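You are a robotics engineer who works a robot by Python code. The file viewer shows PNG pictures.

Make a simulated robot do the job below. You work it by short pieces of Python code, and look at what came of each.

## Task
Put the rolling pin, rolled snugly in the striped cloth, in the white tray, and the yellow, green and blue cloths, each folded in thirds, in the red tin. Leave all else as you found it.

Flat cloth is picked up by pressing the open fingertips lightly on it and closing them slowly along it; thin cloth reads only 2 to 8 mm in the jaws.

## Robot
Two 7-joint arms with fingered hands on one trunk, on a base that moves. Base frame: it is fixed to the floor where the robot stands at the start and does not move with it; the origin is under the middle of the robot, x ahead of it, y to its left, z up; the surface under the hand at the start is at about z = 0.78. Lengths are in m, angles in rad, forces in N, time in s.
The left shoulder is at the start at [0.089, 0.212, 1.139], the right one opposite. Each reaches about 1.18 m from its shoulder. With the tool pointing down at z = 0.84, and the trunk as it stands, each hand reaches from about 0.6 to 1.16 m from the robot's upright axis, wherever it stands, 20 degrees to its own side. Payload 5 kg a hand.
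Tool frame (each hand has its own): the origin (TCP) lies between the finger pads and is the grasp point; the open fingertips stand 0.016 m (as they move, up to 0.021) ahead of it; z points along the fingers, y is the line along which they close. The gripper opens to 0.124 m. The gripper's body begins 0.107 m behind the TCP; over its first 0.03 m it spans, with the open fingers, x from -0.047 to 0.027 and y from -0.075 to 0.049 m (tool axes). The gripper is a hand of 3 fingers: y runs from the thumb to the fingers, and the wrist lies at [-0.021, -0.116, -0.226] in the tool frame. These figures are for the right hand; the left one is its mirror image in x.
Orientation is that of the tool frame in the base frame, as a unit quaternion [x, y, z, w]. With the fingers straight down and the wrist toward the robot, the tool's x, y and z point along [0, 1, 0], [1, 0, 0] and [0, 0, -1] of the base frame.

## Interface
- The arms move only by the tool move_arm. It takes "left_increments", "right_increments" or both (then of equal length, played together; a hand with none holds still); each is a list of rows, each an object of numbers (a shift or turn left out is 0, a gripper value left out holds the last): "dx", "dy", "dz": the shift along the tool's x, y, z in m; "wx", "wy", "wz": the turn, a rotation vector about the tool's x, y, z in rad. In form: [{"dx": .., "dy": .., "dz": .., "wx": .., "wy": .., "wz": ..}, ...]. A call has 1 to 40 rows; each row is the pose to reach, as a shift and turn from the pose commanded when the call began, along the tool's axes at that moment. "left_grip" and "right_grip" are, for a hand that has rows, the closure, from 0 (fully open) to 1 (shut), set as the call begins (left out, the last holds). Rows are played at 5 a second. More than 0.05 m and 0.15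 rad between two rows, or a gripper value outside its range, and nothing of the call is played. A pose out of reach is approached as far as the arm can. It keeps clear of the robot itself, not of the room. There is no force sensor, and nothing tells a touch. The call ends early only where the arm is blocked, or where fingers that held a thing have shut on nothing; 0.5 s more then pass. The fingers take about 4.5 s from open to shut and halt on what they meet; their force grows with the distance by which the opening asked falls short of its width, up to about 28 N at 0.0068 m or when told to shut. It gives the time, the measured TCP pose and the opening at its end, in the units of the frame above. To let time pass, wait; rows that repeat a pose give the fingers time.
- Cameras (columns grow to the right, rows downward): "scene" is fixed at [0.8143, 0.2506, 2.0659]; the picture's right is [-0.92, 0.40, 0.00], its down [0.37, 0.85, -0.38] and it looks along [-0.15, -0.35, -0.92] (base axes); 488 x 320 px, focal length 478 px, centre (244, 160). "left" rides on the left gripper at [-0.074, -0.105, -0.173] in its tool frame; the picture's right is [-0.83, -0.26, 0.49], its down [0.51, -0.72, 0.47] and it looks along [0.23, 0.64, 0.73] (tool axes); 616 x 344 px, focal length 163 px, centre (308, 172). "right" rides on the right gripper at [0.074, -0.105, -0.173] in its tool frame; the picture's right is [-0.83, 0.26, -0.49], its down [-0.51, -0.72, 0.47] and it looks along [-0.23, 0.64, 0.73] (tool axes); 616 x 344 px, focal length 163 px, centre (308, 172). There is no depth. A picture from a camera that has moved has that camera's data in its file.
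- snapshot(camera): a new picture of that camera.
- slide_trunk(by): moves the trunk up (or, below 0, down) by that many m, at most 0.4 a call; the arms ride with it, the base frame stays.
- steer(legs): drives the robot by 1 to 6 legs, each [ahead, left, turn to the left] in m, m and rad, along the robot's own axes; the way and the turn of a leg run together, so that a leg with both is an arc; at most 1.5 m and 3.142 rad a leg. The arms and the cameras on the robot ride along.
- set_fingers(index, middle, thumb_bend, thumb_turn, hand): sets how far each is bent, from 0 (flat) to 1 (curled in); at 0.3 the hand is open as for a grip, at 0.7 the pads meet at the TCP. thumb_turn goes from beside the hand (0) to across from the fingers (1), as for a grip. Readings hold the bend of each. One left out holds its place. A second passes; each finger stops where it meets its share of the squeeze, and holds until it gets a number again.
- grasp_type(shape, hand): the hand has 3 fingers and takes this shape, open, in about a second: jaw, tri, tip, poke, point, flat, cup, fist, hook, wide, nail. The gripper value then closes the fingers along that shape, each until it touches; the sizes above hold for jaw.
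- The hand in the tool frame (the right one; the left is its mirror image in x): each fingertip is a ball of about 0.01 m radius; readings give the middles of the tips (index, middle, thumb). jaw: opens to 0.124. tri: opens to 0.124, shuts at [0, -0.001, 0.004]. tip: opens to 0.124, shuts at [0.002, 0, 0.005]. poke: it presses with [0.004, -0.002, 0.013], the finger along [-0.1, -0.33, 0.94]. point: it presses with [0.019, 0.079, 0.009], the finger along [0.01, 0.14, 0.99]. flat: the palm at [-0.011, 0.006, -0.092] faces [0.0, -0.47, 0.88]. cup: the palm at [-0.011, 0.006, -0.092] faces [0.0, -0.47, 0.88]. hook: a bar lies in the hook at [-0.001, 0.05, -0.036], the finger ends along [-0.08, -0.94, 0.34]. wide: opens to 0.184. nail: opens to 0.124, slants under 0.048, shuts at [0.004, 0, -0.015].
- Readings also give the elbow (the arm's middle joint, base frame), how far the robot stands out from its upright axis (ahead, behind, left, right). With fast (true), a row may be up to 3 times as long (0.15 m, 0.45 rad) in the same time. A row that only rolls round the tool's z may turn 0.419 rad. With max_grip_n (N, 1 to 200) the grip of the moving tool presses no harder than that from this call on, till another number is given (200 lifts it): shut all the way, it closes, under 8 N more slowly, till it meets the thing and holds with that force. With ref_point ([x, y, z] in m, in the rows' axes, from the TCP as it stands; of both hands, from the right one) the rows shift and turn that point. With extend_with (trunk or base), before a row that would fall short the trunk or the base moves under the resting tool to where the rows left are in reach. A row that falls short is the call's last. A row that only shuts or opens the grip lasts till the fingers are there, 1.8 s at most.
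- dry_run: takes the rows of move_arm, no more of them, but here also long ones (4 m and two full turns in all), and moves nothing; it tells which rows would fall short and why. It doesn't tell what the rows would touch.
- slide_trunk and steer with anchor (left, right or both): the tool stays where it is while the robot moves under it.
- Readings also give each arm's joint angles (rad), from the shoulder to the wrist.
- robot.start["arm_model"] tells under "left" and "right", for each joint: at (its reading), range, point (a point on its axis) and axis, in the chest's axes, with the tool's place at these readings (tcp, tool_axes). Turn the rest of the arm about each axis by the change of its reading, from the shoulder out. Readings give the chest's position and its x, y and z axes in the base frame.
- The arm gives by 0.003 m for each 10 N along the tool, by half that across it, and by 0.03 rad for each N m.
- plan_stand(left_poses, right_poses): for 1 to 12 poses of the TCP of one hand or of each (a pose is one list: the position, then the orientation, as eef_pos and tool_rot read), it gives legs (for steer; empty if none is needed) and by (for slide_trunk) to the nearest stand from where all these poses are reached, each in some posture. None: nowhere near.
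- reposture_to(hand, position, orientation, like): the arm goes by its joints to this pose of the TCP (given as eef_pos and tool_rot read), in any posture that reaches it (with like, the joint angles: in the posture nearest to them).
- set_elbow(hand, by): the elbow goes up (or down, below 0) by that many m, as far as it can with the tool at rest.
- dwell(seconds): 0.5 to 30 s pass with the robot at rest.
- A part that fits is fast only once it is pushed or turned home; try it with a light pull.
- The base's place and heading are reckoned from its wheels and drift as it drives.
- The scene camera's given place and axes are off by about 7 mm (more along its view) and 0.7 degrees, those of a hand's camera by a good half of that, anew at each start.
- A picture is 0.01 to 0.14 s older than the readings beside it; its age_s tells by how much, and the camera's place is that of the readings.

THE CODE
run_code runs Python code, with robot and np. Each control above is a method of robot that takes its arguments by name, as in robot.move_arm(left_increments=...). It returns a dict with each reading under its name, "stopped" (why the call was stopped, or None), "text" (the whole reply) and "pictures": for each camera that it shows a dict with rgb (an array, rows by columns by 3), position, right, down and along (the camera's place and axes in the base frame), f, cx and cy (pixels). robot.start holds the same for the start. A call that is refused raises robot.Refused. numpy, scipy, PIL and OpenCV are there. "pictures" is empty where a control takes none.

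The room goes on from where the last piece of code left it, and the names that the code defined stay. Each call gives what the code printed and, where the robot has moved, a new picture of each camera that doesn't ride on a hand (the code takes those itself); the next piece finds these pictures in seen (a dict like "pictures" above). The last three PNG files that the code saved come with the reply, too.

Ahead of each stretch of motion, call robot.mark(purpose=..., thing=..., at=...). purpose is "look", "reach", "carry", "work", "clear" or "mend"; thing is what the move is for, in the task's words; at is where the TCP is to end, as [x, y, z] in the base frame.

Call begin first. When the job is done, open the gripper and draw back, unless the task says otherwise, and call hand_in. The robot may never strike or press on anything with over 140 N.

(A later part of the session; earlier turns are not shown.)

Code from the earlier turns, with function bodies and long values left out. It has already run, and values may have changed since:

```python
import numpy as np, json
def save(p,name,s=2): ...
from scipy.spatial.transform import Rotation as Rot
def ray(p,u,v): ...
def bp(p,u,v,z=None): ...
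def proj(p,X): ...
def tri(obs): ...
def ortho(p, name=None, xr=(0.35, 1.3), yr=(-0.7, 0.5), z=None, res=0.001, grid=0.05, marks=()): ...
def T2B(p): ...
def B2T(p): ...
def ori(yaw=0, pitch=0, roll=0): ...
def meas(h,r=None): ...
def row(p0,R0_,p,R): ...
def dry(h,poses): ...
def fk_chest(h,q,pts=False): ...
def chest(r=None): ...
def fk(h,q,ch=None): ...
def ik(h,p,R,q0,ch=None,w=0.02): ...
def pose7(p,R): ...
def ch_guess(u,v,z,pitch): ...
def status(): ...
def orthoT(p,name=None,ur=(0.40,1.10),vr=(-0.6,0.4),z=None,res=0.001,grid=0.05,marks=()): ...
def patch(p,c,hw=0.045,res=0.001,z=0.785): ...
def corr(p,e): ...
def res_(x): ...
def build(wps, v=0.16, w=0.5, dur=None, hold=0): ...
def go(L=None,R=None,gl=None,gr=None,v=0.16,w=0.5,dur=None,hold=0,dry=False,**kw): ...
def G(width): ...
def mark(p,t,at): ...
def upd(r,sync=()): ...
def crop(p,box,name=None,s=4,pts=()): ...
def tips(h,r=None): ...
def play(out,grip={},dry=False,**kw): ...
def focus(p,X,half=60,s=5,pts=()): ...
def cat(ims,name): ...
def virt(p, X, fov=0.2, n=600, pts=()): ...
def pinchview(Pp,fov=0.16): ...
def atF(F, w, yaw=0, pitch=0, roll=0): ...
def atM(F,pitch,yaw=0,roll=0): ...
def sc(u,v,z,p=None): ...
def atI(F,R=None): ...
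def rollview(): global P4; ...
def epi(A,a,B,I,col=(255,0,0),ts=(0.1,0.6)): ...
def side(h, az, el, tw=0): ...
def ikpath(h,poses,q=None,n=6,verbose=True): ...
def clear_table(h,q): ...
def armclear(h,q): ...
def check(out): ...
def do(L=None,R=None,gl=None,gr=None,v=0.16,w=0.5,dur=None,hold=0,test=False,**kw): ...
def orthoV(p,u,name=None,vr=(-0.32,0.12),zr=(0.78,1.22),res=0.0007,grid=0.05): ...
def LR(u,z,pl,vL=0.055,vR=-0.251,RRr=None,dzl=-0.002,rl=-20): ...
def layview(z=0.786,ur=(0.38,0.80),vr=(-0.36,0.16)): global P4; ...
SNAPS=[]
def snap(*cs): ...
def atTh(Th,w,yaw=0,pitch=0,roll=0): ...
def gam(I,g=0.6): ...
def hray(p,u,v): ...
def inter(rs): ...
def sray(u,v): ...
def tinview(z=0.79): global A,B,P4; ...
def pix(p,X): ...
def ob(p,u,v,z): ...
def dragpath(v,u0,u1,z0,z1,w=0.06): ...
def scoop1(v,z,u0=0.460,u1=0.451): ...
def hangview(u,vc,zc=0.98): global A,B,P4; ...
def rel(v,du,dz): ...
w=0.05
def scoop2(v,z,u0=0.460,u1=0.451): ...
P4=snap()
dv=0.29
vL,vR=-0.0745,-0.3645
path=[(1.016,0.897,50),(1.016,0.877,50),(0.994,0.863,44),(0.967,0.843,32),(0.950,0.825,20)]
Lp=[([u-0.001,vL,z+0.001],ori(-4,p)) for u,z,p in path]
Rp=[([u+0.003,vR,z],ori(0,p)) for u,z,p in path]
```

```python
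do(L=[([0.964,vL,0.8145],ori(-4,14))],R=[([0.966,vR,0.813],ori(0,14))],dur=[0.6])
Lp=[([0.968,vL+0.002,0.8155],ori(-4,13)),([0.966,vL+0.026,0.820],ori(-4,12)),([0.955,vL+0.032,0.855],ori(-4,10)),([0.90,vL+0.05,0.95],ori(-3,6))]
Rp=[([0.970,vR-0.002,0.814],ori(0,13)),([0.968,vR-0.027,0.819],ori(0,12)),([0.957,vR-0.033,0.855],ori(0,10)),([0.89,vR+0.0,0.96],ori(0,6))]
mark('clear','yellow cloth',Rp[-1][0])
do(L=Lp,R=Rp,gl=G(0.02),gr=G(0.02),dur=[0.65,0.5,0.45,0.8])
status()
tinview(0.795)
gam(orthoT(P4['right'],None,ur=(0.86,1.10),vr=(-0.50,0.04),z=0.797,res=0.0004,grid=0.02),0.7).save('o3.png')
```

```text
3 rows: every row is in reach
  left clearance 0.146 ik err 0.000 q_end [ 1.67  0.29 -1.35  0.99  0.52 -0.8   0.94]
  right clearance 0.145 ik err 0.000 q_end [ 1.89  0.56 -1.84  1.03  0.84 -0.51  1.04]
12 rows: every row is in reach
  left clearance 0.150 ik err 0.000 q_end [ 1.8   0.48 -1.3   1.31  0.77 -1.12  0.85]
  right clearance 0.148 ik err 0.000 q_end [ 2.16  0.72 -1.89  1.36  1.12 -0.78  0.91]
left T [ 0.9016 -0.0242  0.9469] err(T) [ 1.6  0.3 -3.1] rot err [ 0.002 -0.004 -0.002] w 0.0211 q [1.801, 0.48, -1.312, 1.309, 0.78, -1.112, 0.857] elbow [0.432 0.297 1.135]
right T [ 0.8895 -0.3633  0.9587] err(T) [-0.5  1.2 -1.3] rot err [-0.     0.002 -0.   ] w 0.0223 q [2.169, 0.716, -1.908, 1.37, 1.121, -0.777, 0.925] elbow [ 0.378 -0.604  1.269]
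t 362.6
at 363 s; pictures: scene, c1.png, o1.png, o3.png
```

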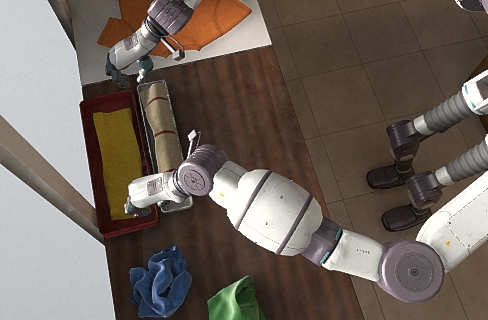

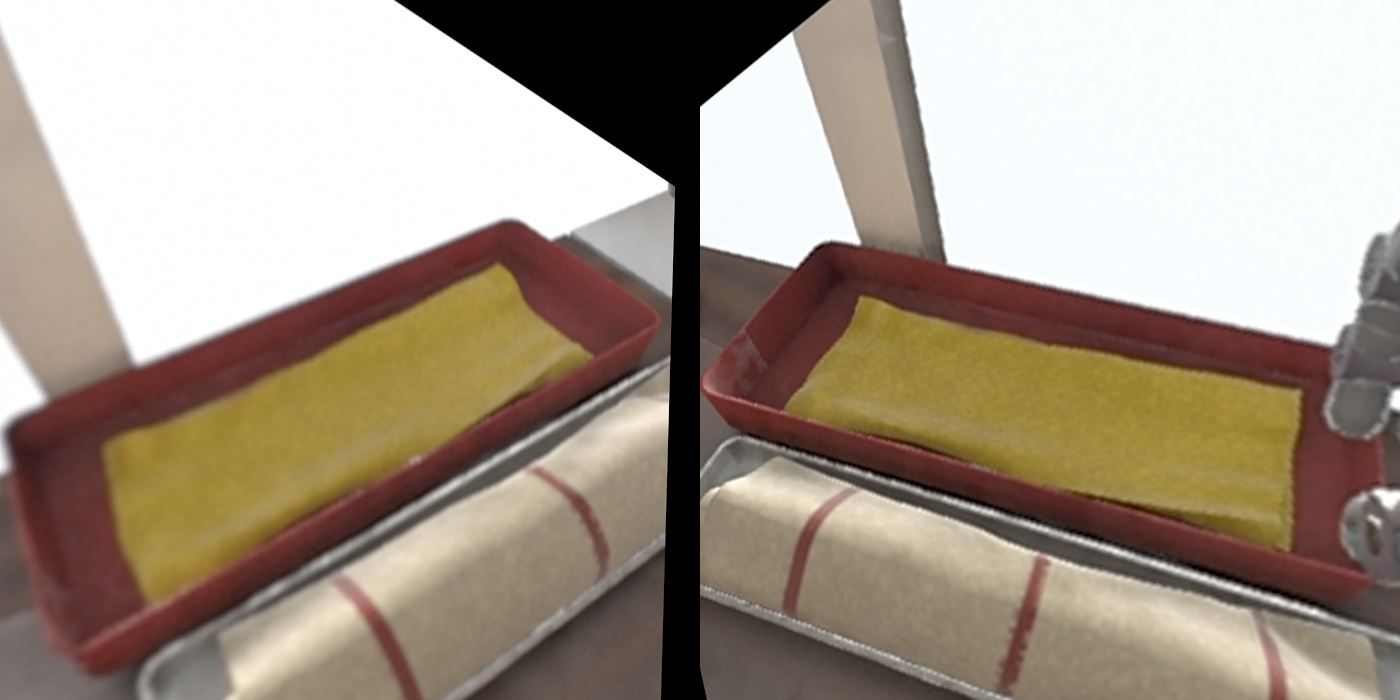

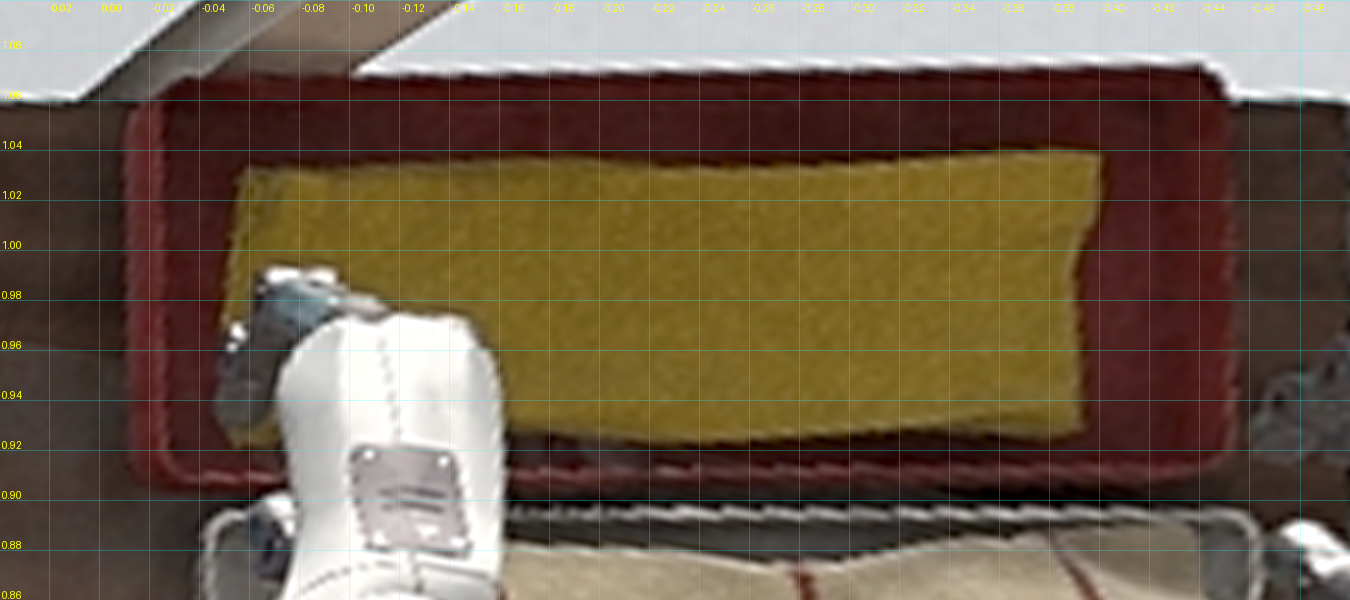

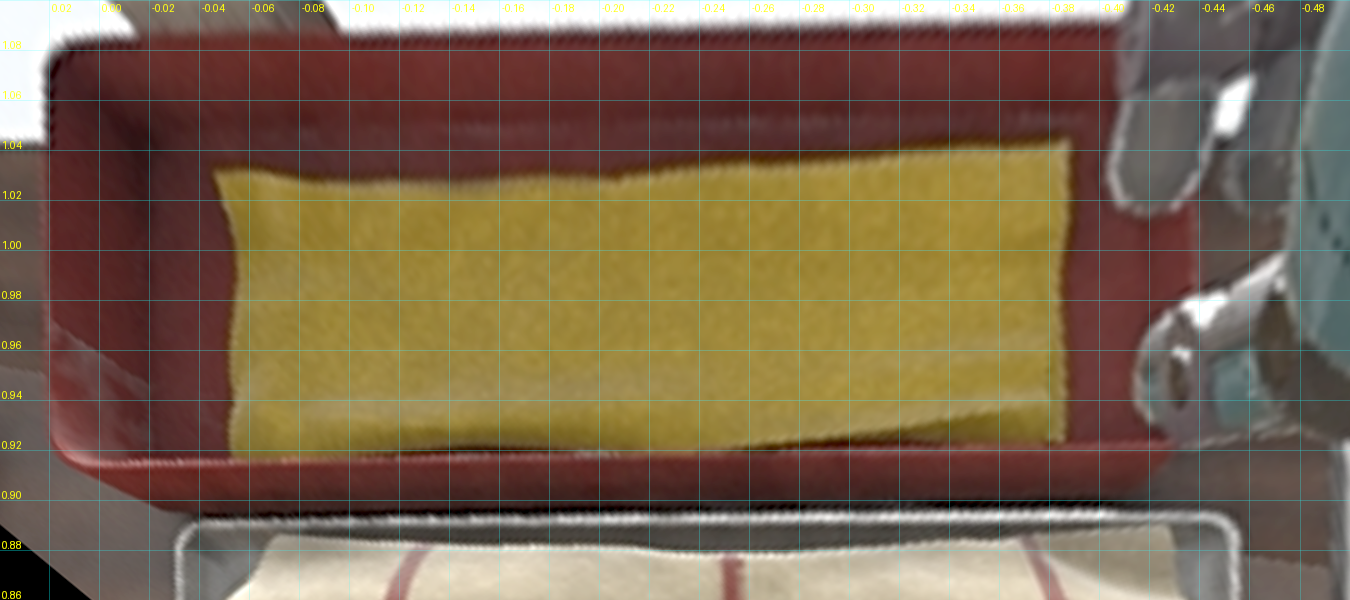

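```python
gam(orthoT(P4['scene'],None,ur=(0.62,1.08),vr=(0.0,0.42),z=0.80,res=0.0004,grid=0.05),0.75).save('o1.png')
Gc=T2B([0.765,0.265,0.81])
# best earlier views of the green heap
cand=[]
for i,(t,o) in enumerate(SNAPS):
    for h in('left','right'):
        if h in o:
            p=o[h];uv,w_=proj(p,Gc);d=np.linalg.norm(Gc-np.array(p['position']))
            if w_>0.05 and 25<uv[0]<590 and 20<uv[1]<324: cand.append((round(float(w_),2),round(float(d),2),i,h,round(t),np.round(B2T(p['position']),2).tolist()))
cand.sort(key=lambda c:c[0]*c[1])
for c_ in cand[:25]: print(c_)
print(len(SNAPS))
```

```text
(0.26, 0.34, 2, 'left', 191, [0.62, 0.02, 1.01])
(0.27, 0.35, 0, 'left', 184, [0.62, 0.03, 1.03])
(0.29, 0.38, 12, 'left', 227, [0.6, -0.02, 1.0])
(0.3, 0.37, 15, 'left', 234, [0.61, -0.03, 0.97])
(0.3, 0.38, 16, 'left', 237, [0.61, -0.04, 0.98])
(0.31, 0.39, 29, 'left', 283, [0.58, -0.03, 0.99])
(0.33, 0.4, 37, 'left', 313, [0.59, -0.0, 1.05])
(0.34, 0.4, 14, 'left', 233, [0.59, -0.03, 1.01])
(0.35, 0.42, 13, 'left', 230, [0.49, -0.03, 0.91])
(0.34, 0.44, 32, 'left', 293, [0.55, -0.07, 0.99])
(0.35, 0.44, 33, 'left', 294, [0.51, -0.05, 0.99])
(0.37, 0.43, 17, 'left', 239, [0.58, -0.04, 1.04])
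(0.38, 0.43, 4, 'left', 195, [0.43, 0.02, 0.94])
(0.39, 0.44, 38, 'left', 316, [0.44, -0.01, 0.91])
(0.4, 0.45, 3, 'left', 193, [0.41, 0.02, 0.94])
(0.39, 0.47, 42, 'left', 334, [0.44, -0.02, 1.01])
(0.4, 0.46, 1, 'left', 188, [0.4, 0.02, 0.94])
(0.41, 0.47, 31, 'left', 291, [0.43, -0.02, 1.0])
(0.42, 0.48, 30, 'left', 287, [0.41, -0.01, 0.99])
(0.45, 0.47, 5, 'left', 200, [0.41, 0.03, 1.02])
(0.44, 0.53, 6, 'left', 206, [0.37, -0.05, 0.99])
(0.44, 0.53, 7, 'left', 206, [0.37, -0.05, 0.99])
(0.47, 0.52, 39, 'left', 320, [0.36, -0.02, 0.98])
(0.4, 0.68, 43, 'right', 343, [0.25, -0.17, 0.87])
(0.4, 0.69, 9, 'right', 213, [0.24, -0.18, 0.78])
48
at 363 s; pictures: o1.png
```

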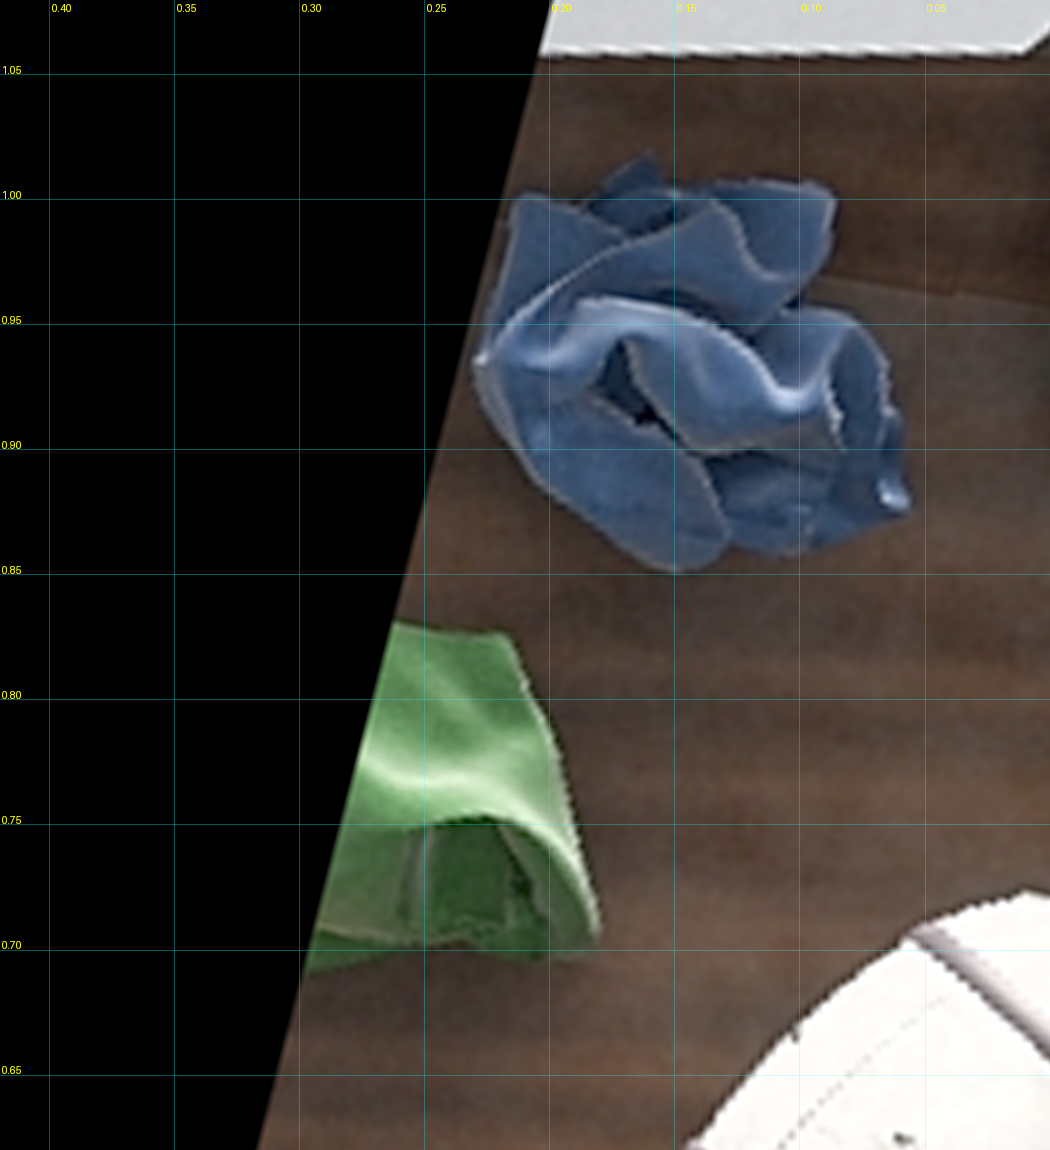

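```python
vs=[virt(SNAPS[i][1][h],Gc,0.26,n=500) for i,h in((2,'left'),(12,'left'),(37,'left'))]
cat([gam(v,0.8) for v in vs],'c1.png')
vs2=[virt(SNAPS[i][1][h],Gc,0.26,n=500) for i,h in((13,'left'),(43,'right'),(36,'right'))]
cat([gam(v,0.8) for v in vs2],'c2.png')
Bc=T2B([0.94,0.14,0.81])
vs3=[virt(SNAPS[i][1][h],Bc,0.26,n=500) for i,h in((47,'left'),(47,'right'),(37,'left'))]
cat([gam(v,0.7) for v in vs3],'c3.png')
```

```text
at 363 s; pictures: c1.png, c2.png, c3.png
```

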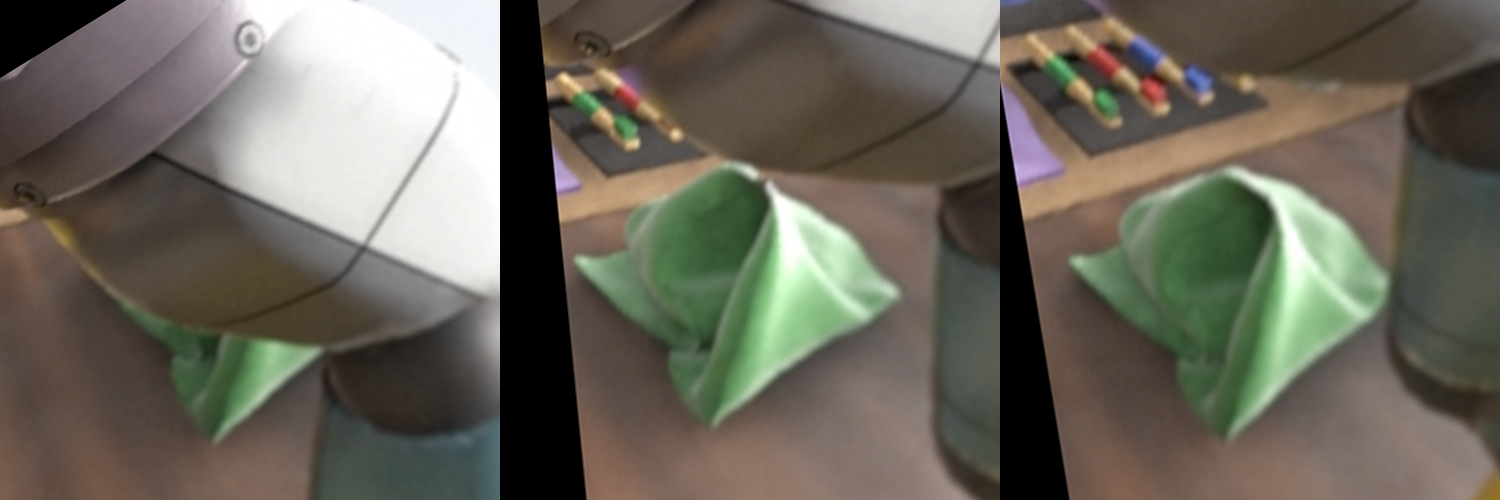

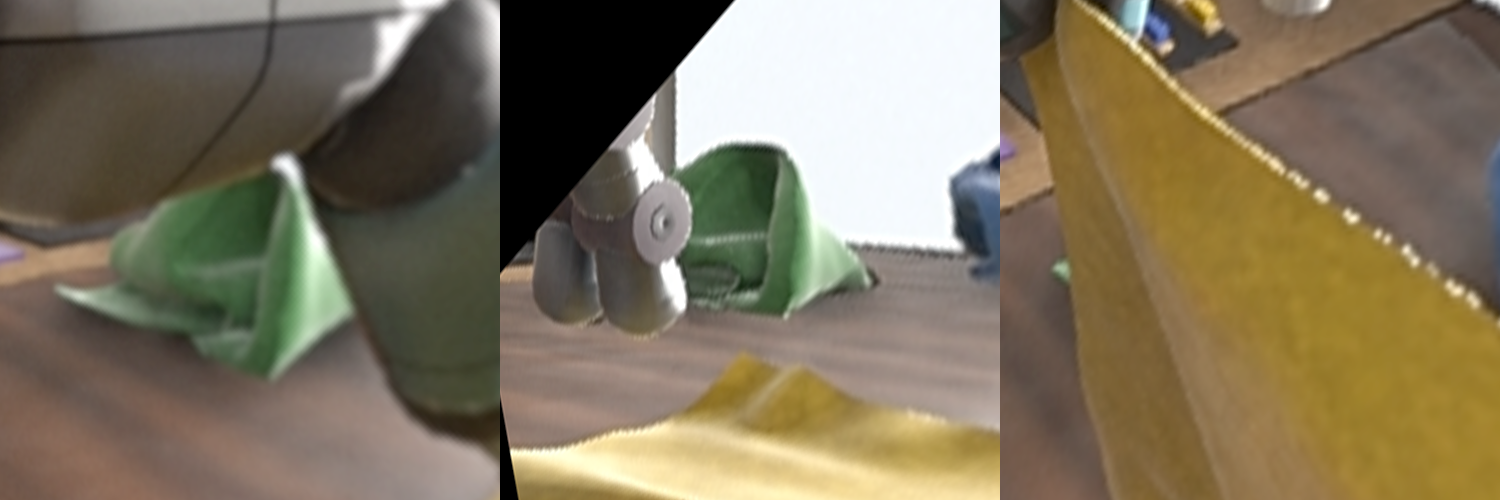

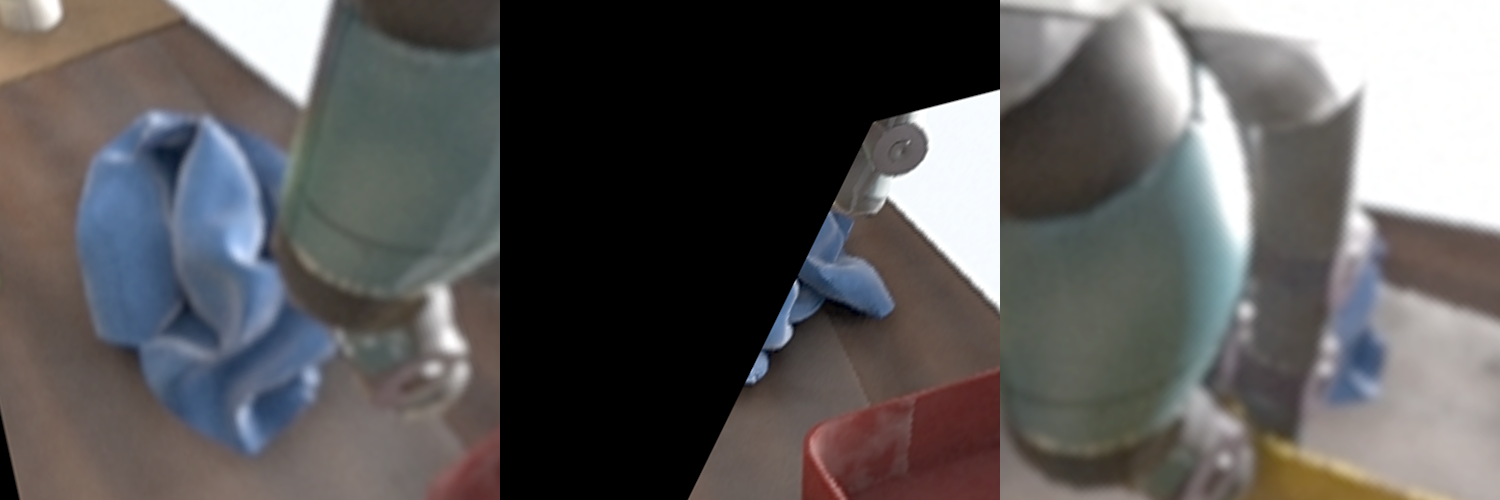

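```python
obs=[(vs[1].cam,75,260),(vs[2].cam,70,259),(vs2[0].cam,55,289),(vs2[2].cam,52,272)]
X,e=tri(obs);print('tip',np.round(B2T(X),4),np.round(e,4))
X2,e=tri([(vs[1].cam,213,428),(vs[2].cam,229,437),(vs2[0].cam,273,379),(vs2[1].cam,287,317)]);print('near right',np.round(B2T(X2),4),np.round(e,4))
cat([gam(orthoT(SNAPS[i][1]['left'],None,ur=(0.62,0.88),vr=(0.14,0.42),z=0.786,res=0.0005,grid=0.05),0.8) for i in(12,37,13)],'c1.png')
cat([gam(virt(SNAPS[i][1]['left'],X,0.12,n=500),0.8) for i in(12,13,38)],'c2.png')
out=[]
for nm in('P','P1','P2','P5'):
    for h in('left','right'):
        p=globals()[nm].get(h)
        if p is None: continue
        uv,w_=proj(p,X)
        if w_>0.05 and 0<uv[0]<616 and 0<uv[1]<344: out.append((nm,h));print(nm,h,np.round(B2T(p['position']),2))
if out: cat([gam(virt(globals()[nm][h],Gc,0.3,n=400),0.8) for nm,h in out[:4]],'c3.png')
```

```text
tip [0.6891 0.3342 0.7892] [0.0022 0.0023 0.0006 0.0051]
near right [0.7002 0.1847 0.785 ] [0.0019 0.0017 0.0031 0.0052]
P left [0.71 0.23 1.1 ]
P right [ 0.52 -0.23  1.19]
P1 left [0.71 0.22 1.2 ]
P1 right [ 0.52 -0.23  1.29]
P2 left [0.66 0.01 1.2 ]
P5 left [0.56 0.25 1.11]
at 363 s; pictures: c1.png, c2.png, c3.png
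```

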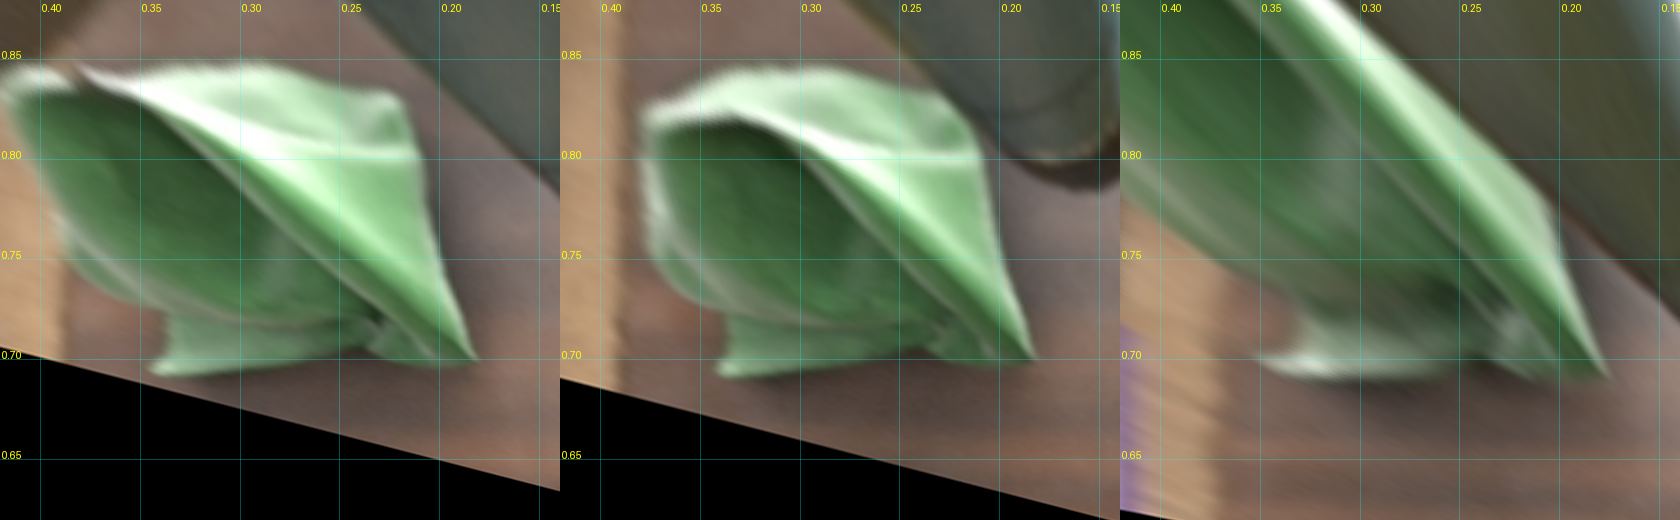

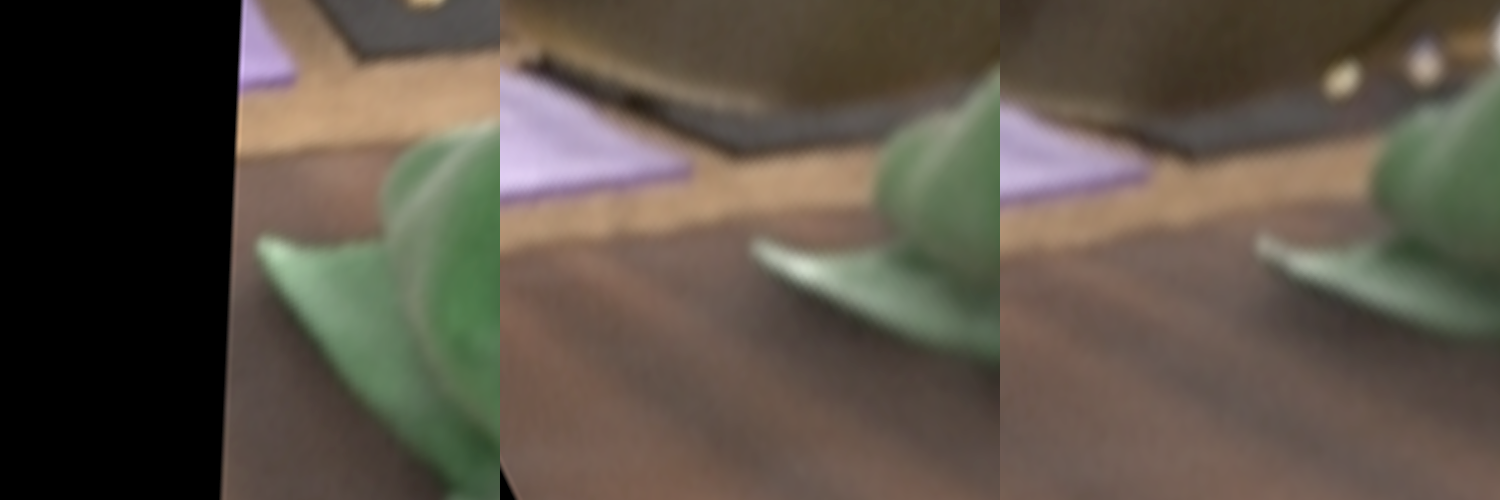

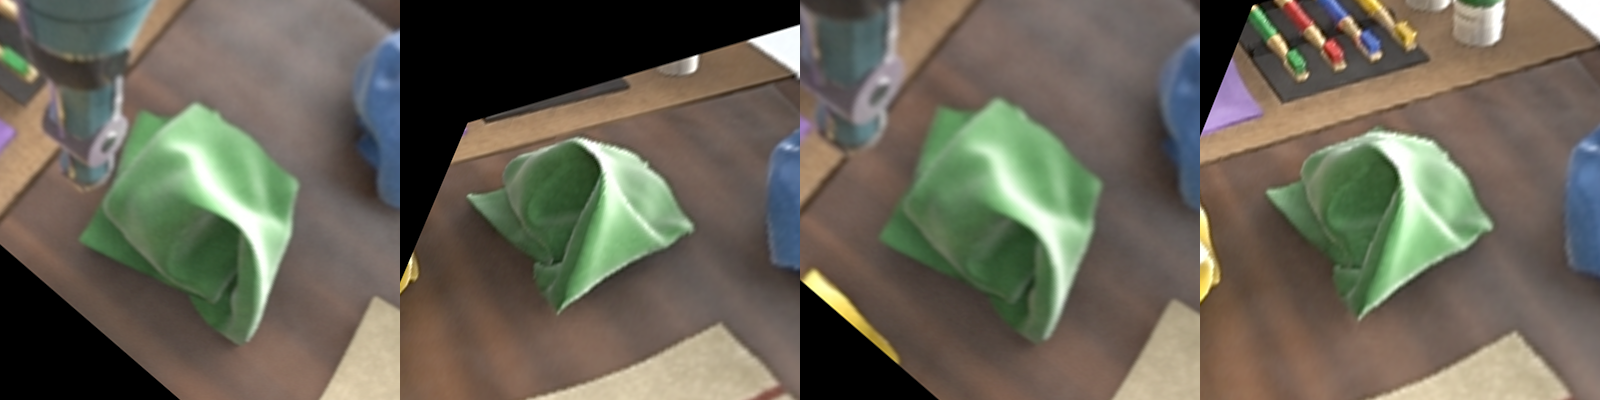

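```python
ob2=[(virt(globals()[nm][h],Gc,0.3,n=400).cam,x,y) for (nm,h),(x,y) in zip(out[:4],((80,238),(67,197),(80,240),(66,192)))]
X,e=tri(obs+ob2);print('tip',np.round(B2T(X),4),np.round(e,4))
w=0.06
Lq=atF([0.724,0.308,0.845],w,0,-3)
Lp=[([0.80,0.12,0.965],ori(-2,3)),([0.70,0.285,0.925],ori(0,-1)),Lq]
Rp=[([0.81,-0.345,0.99],ori(8,10)),([0.73,-0.31,1.02],ori(18,16)),([0.70,-0.29,1.04],ori(24,20))]
mark('reach','green cloth',Lq[0])
do(L=Lp,R=Rp,gl=G(w),gr=G(0.04),dur=[0.9,1.0,0.7])
status()
P4=snap()
cat([gam(virt(P4['left'],X,0.16,n=600),0.8),gam(orthoT(P4['left'],None,ur=(0.62,0.86),vr=(0.16,0.40),z=0.786,res=0.0004,grid=0.02),0.8)],'c1.png')
```

```text
tip [0.6854 0.3261 0.7961] [0.0038 0.0032 0.0039 0.0048 0.0043 0.0056 0.0046 0.0068]
13 rows: every row is in reach
  left clearance 0.222 ik err 0.000 q_end [ 1.59  1.19 -1.32  1.78  0.99 -0.96  0.73]
  right clearance 0.317 ik err 0.000 q_end [ 2.25  1.07 -1.86  2.03  0.83 -0.65  0.96]
left T [0.6853 0.3085 0.849 ] err(T) [ 1.5  0.5 -2.6] rot err [0.002 0.002 0.001] w 0.0585 q [1.588, 1.189, -1.311, 1.772, 0.986, -0.958, 0.724] elbow [0.198 0.54  1.148]
right T [ 0.6994 -0.2891  1.0395] err(T) [-0.6  0.9 -0.5] rot err [ 0.003  0.001 -0.002] w 0.0406 q [2.264, 1.065, -1.876, 2.035, 0.84, -0.644, 0.965] elbow [ 0.253 -0.717  1.278]
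t 365.9
at 366 s; pictures: scene, c1.png
```

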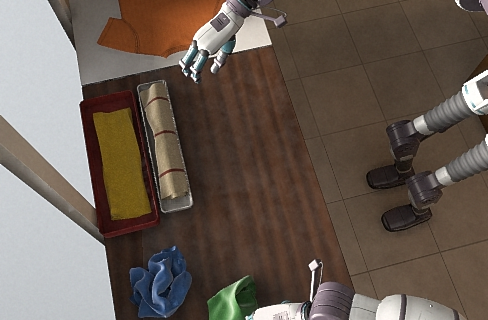

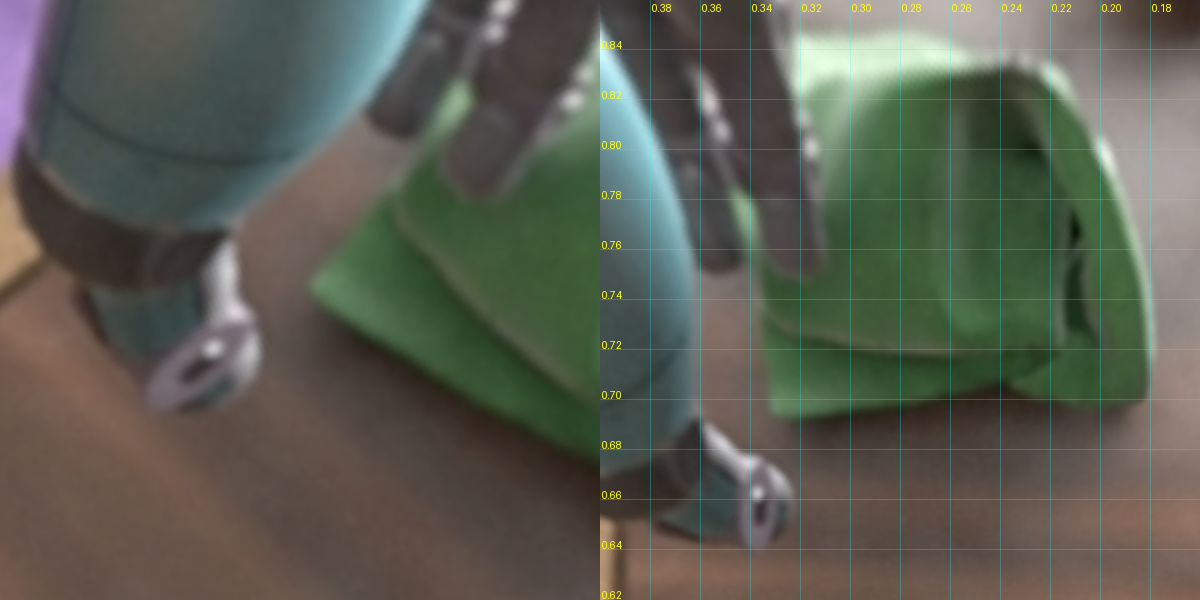

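```python
Vn=virt(P4['left'],X,0.16,n=600).cam
X0=T2B([0.6891,0.3342,0.7892])
lo=[virt(SNAPS[i][1]['left'],X0,0.12,n=500).cam for i in(12,13,38)]
Xn,e=tri([(Vn,308,289),(lo[0],255,238),(lo[1],250,240),(lo[2],256,238)]);print(np.round(B2T(Xn),4),np.round(e,4))
Xn2,e=tri([(Vn,308,289),(lo[1],250,240),(lo[2],256,238)]);print(np.round(B2T(Xn2),4),np.round(e,4))
# low views from the right camera
ims=[]
for i in (8,9,10,34,35,40,43,44):
    p=SNAPS[i][1]['right'];uv,w_=proj(p,Xn)
    print(i,np.round(uv),np.round(B2T(p['position']),2))
for i in (10,34,43): ims.append(gam(virt(SNAPS[i][1]['right'],Xn,0.14,n=500),0.8))
cat(ims,'c1.png')
cat([gam(virt(P4['right'],Xn,0.2,n=600),0.8),gam(virt(P4['left'],Xn,0.08,n=600),0.8)],'c2.png')
```

```text
[0.6885 0.3292 0.7939] [0.0024 0.0014 0.002  0.0011]
[0.688  0.3288 0.7937] [0.0026 0.0017 0.0009]
8 [32. 28.] [ 0.23 -0.18  0.8 ]
9 [21. 33.] [ 0.24 -0.18  0.78]
10 [22. 37.] [ 0.24 -0.18  0.79]
34 [60. 25.] [ 0.23 -0.15  0.8 ]
35 [45. 47.] [ 0.23 -0.15  0.78]
40 [31. 39.] [ 0.23 -0.17  0.78]
43 [41. 19.] [ 0.25 -0.17  0.87]
44 [33. 40.] [ 0.23 -0.17  0.78]
at 366 s; pictures: c1.png, c2.png
```

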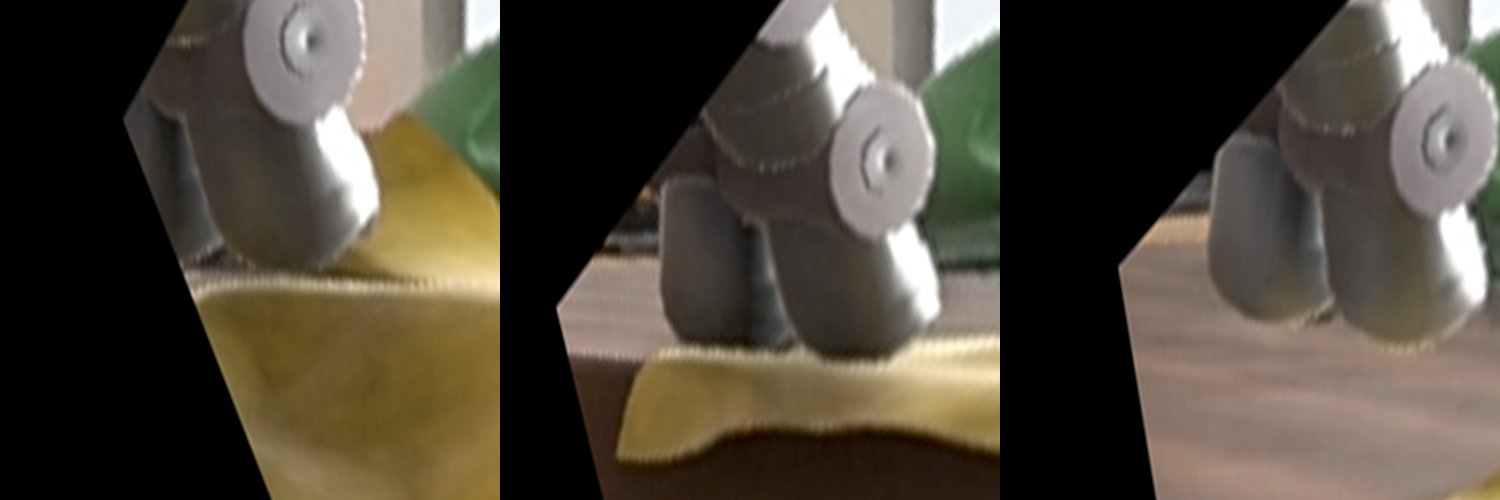

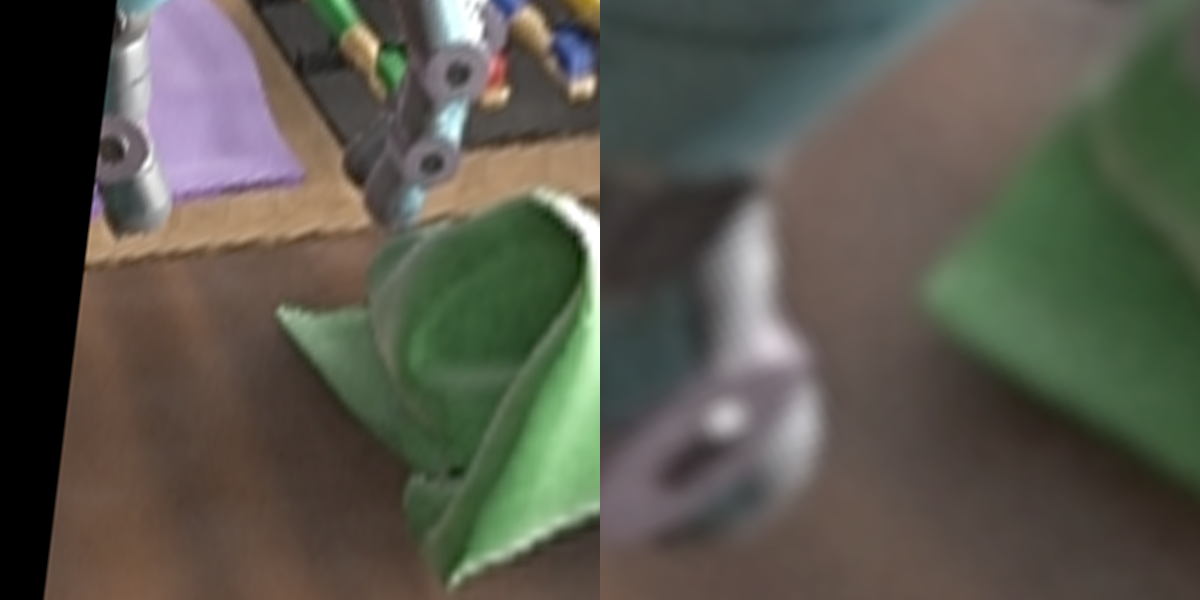

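```python
w=0.034;yw=-41;yd=np.array([np.cos(np.radians(yw)),np.sin(np.radians(yw)),0])
tip=np.array([0.689,0.329,0]);Z=np.array([0,0,1.])
Lp=[atF(tip+0.020*yd+0.828*Z,w,-28,0),atF(tip+0.022*yd+0.806*Z,w,yw,2),atF(tip+0.034*yd+0.799*Z,w,yw,2.5),atF(tip+0.036*yd+0.7925*Z,w,yw,2.5)]
mark('reach','green cloth',Lp[-1][0])
do(L=Lp,gl=G(w),dur=[0.9,0.6,0.4,0.35])
status()
print([np.round(B2T(t),4) for t in tips('left')])
P4=snap()
cat([gam(virt(P4['right'],meas('left')[0],0.14,n=600),0.8),gam(virt(P4['left'],meas('left')[0],0.14,n=600),0.8)],'c1.png')
```

```text
12 rows: every row is in reach
  left clearance 0.156 ik err 0.000 q_end [ 1.47  1.16 -1.24  1.51  1.71 -0.73 -0.56]
left T [0.6957 0.3239 0.7986] err(T) [0.4 0.3 2.8] rot err [ 0.008 -0.002  0.001] w 0.0338 q [1.501, 1.154, -1.279, 1.496, 1.726, -0.728, -0.567] elbow [0.203 0.533 1.127]
right T [ 0.6982 -0.2894  1.0401] err(T) [-1.8  0.6  0.1] rot err [ 0.003  0.001 -0.002] w 0.0406 q [2.258, 1.063, -1.878, 2.033, 0.836, -0.642, 0.967] elbow [ 0.253 -0.717  1.279]
t 368.6
[array([0.7111, 0.3004, 0.795 ]), array([0.7263, 0.3176, 0.7946]), array([0.6741, 0.3426, 0.7925])]
at 369 s; pictures: scene, c1.png
```

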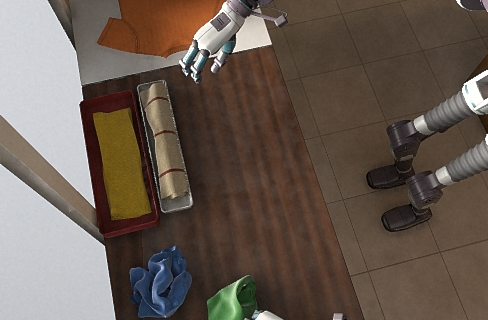

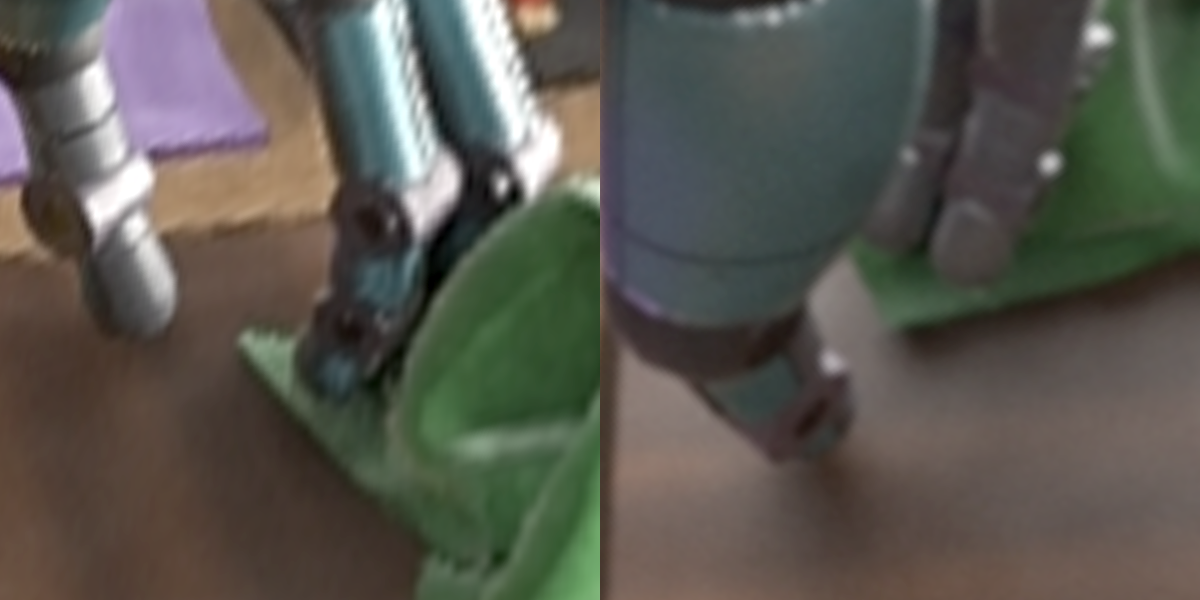

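```python
a=virt(P4['right'],meas('left')[0],0.14,n=600).cam;b=virt(P4['left'],meas('left')[0],0.14,n=600).cam
Xt,e=tri([(a,238,340),(b,296,333)]);print(np.round(B2T(Xt),4),np.round(e,4))
for t in tips('left'): print(np.round(proj(a,t)[0]),np.round(proj(b,t)[0]))
o,d=ray(b,296,333)
for z in(0.783,0.788,0.793): 
    Y=o+d*(z-o[2])/d[2];print(z,np.round(B2T(Y),4),np.round(proj(a,Y)[0]))
```

```text
[0.6848 0.3251 0.7926] [0.0049 0.0049]
[392. 354.] [384. 250.]
[433. 310.] [306. 215.]
[191. 296.] [231. 403.]
0.783 [0.6977 0.3246 0.783 ] [307. 355.]
0.788 [0.6941 0.3251 0.788 ] [292. 337.]
0.793 [0.6905 0.3256 0.793 ] [276. 320.]
at 369 s; pictures: none, as the robot has not moved
```

```python
w=0.034
F0=tip+0.036*yd
Lp=[atF([F0[0]-0.004,F0[1],0.7930],w,-40,-3),atF([0.62,0.292,0.7917],w,-24,-3),atF([0.52,0.28,0.7903],w,-9,-2),atF([0.482,0.276,0.7897],w,-5,3),atF([0.448,0.274,0.7890],w,-3,22)]
mark('work','green cloth',Lp[-1][0])
do(L=Lp,dur=[0.35,0.8,0.8,0.45,0.7])
status()
print([np.round(B2T(t),4) for t in tips('left')])
P4=snap()
cat([gam(virt(P4['right'],meas('left')[0],0.2,n=600),0.8),gam(virt(P4['left'],meas('left')[0],0.14,n=600),0.8)],'c1.png')
gam(orthoT(P4['scene'],None,ur=(0.38,0.80),vr=(0.05,0.42),z=0.786,res=0.0005,grid=0.05),0.8).save('o1.png')
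```

```text
16 rows: every row is in reach
  left clearance 0.165 ik err 0.000 q_end [ 1.14  1.59 -1.56  2.36 -0.51 -0.8   1.91]
left T [0.4228 0.2761 0.7847] err(T) [1.9 0.7 1.8] rot err [-0.005 -0.     0.001] w 0.0343 q [1.119, 1.599, -1.536, 2.363, -0.518, -0.794, 1.913] elbow [0.02  0.59  1.218]
right T [ 0.6989 -0.2895  1.0397] err(T) [-1.1  0.5 -0.3] rot err [ 0.003  0.001 -0.002] w 0.0406 q [2.26, 1.065, -1.876, 2.033, 0.836, -0.642, 0.967] elbow [ 0.253 -0.717  1.279]
t 372.2
[array([0.4479, 0.2662, 0.79  ]), array([0.4522, 0.2906, 0.7908]), array([0.3983, 0.2784, 0.7709])]
at 373 s; pictures: scene, c1.png, o1.png
```

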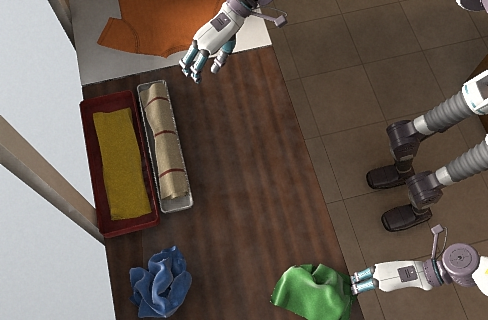

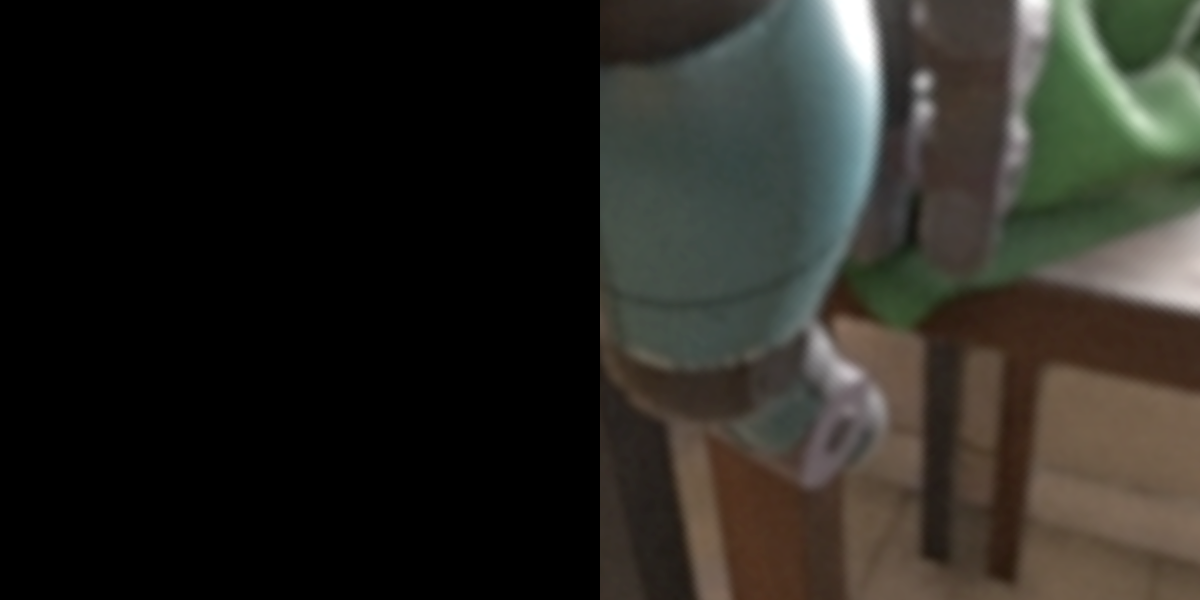

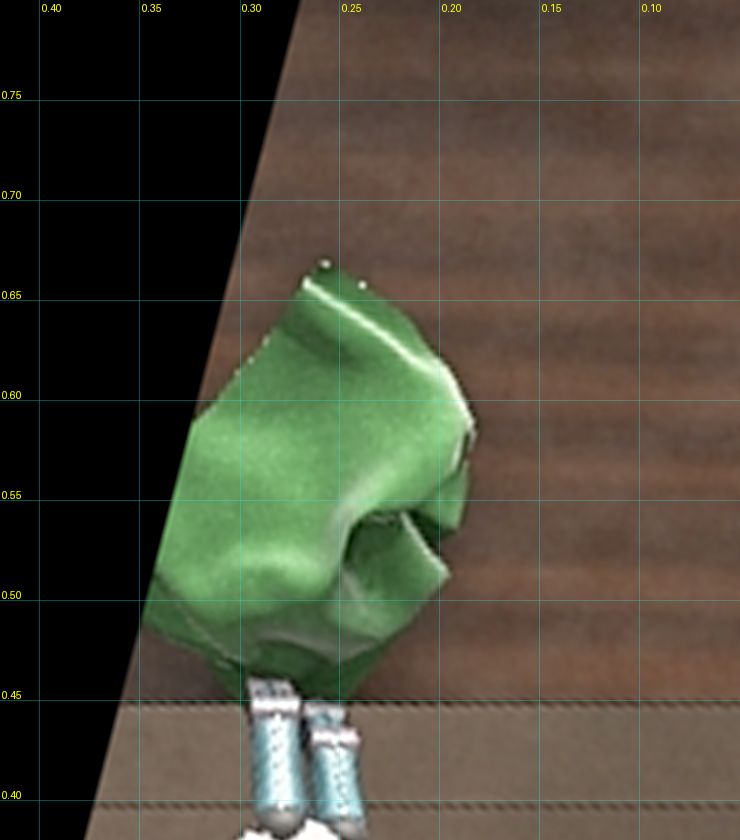

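```python
do(L=[atF([0.447,0.274,0.7935],0.032,-3,38),atF([0.448,0.274,0.7935],0.028,-2,56)],dur=[0.55,0.55])
do(L=[atF([0.4485,0.274,0.7940],0.014,-2,55),atF([0.4485,0.274,0.7940],0.0,-2,52)],gl=1,dur=[0.5,0.55],hold=2,max_grip_n=25)
status()
P4=snap()
gam(virt(P4['left'],meas('left')[0],0.12,n=600),0.8).save('c1.png')
Lp=[([0.47,0.272,0.86],ori(0,46)),([0.56,0.235,1.02],ori(10,32)),([0.66,0.13,1.25],ori(30,25)),([0.69,0.07,1.42],ori(45,25))]
Rp=[([0.695,-0.285,1.045],ori(26,22)),([0.67,-0.26,1.07],Rot.from_matrix(ori(24,20)).as_matrix()@Rot.from_rotvec(0.35*Rot.from_matrix(ori(24,20).T@side('right',60,0)).as_rotvec()).as_matrix()),([0.63,-0.20,1.10],ori(24,20)@Rot.from_rotvec(0.75*Rot.from_matrix(ori(24,20).T@side('right',60,0)).as_rotvec()).as_matrix()),([0.61,-0.15,1.11],side('right',60,0))]
do(L=Lp,R=Rp,dur=[0.6,0.9,1.1,1.0],test=True)
ikpath('left',Lp);ikpath('right',Rp)
```

```text
6 rows: every row is in reach
  left clearance 0.197 ik err 0.000 q_end [ 0.95  1.41 -1.66  2.14 -1.35 -1.32  2.38]
8 rows: every row is in reach
  left clearance 0.190 ik err 0.000 q_end [ 1.05  1.45 -1.7   2.2  -1.26 -1.24  2.35]
left T [0.4386 0.2747 0.7881] err(T) [ 0.1  0.4 -0.4] rot err [ 0.003 -0.001 -0.002] w 0.0 q [1.04, 1.45, -1.696, 2.203, -1.258, -1.234, 2.347] elbow [0.051 0.58  1.153]
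right T [ 0.6989 -0.2894  1.0396] err(T) [-1.1  0.6 -0.4] rot err [ 0.003  0.001 -0.002] w 0.0406 q [2.262, 1.065, -1.876, 2.035, 0.838, -0.644, 0.965] elbow [ 0.253 -0.717  1.279]
t 376.9
21 rows: every row is in reach
  left clearance 0.186 ik err 0.007 q_end [ 2.75  0.56 -1.74  1.73  1.09 -1.96  1.64]
  right clearance 0.214 ik err 0.000 q_end [ 1.22  0.95 -1.03  2.34 -0.27 -0.83  2.89]
left [ 1.15  1.56 -1.6   2.36 -0.96 -1.08  2.18] 0.0 0.0 elb [0.03 0.59 1.2 ] wr [0.23 0.29 0.93]
left [ 1.54  1.45 -1.28  2.46  0.17 -1.18  1.52] 0.007 0.02 elb [0.09 0.58 1.2 ] wr [0.35 0.22 1.15]
left [ 2.1   0.86 -1.22  2.13  0.66 -1.96  1.42] 0.0 0.0 elb [0.34 0.45 1.26] wr [0.48 0.05 1.41]
left [ 2.75  0.56 -1.74  1.73  1.09 -1.96  1.64] 0.0 0.0 elb [0.33 0.33 1.5 ] wr [ 0.53 -0.06  1.58]
right [ 2.25  1.08 -1.87  2.05  0.81 -0.6   0.97] 0.0 0.0 elb [ 0.25 -0.72  1.27] wr [ 0.53 -0.39  1.21]
right [ 2.01  1.18 -1.64  2.12  0.61 -0.5   1.58] 0.0 0.0 elb [ 0.21 -0.74  1.22] wr [ 0.5  -0.41  1.18]
right [ 1.49  1.14 -1.2   2.28  0.01 -0.61  2.51] 0.0 0.0 elb [ 0.2  -0.73  1.12] wr [ 0.43 -0.36  1.13]
right [ 1.23  0.95 -1.03  2.34 -0.27 -0.83  2.9 ] 0.0 0.0 elb [ 0.21 -0.69  1.02] wr [ 0.4  -0.29  1.09]
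at 377 s; pictures: scene, c1.png
```

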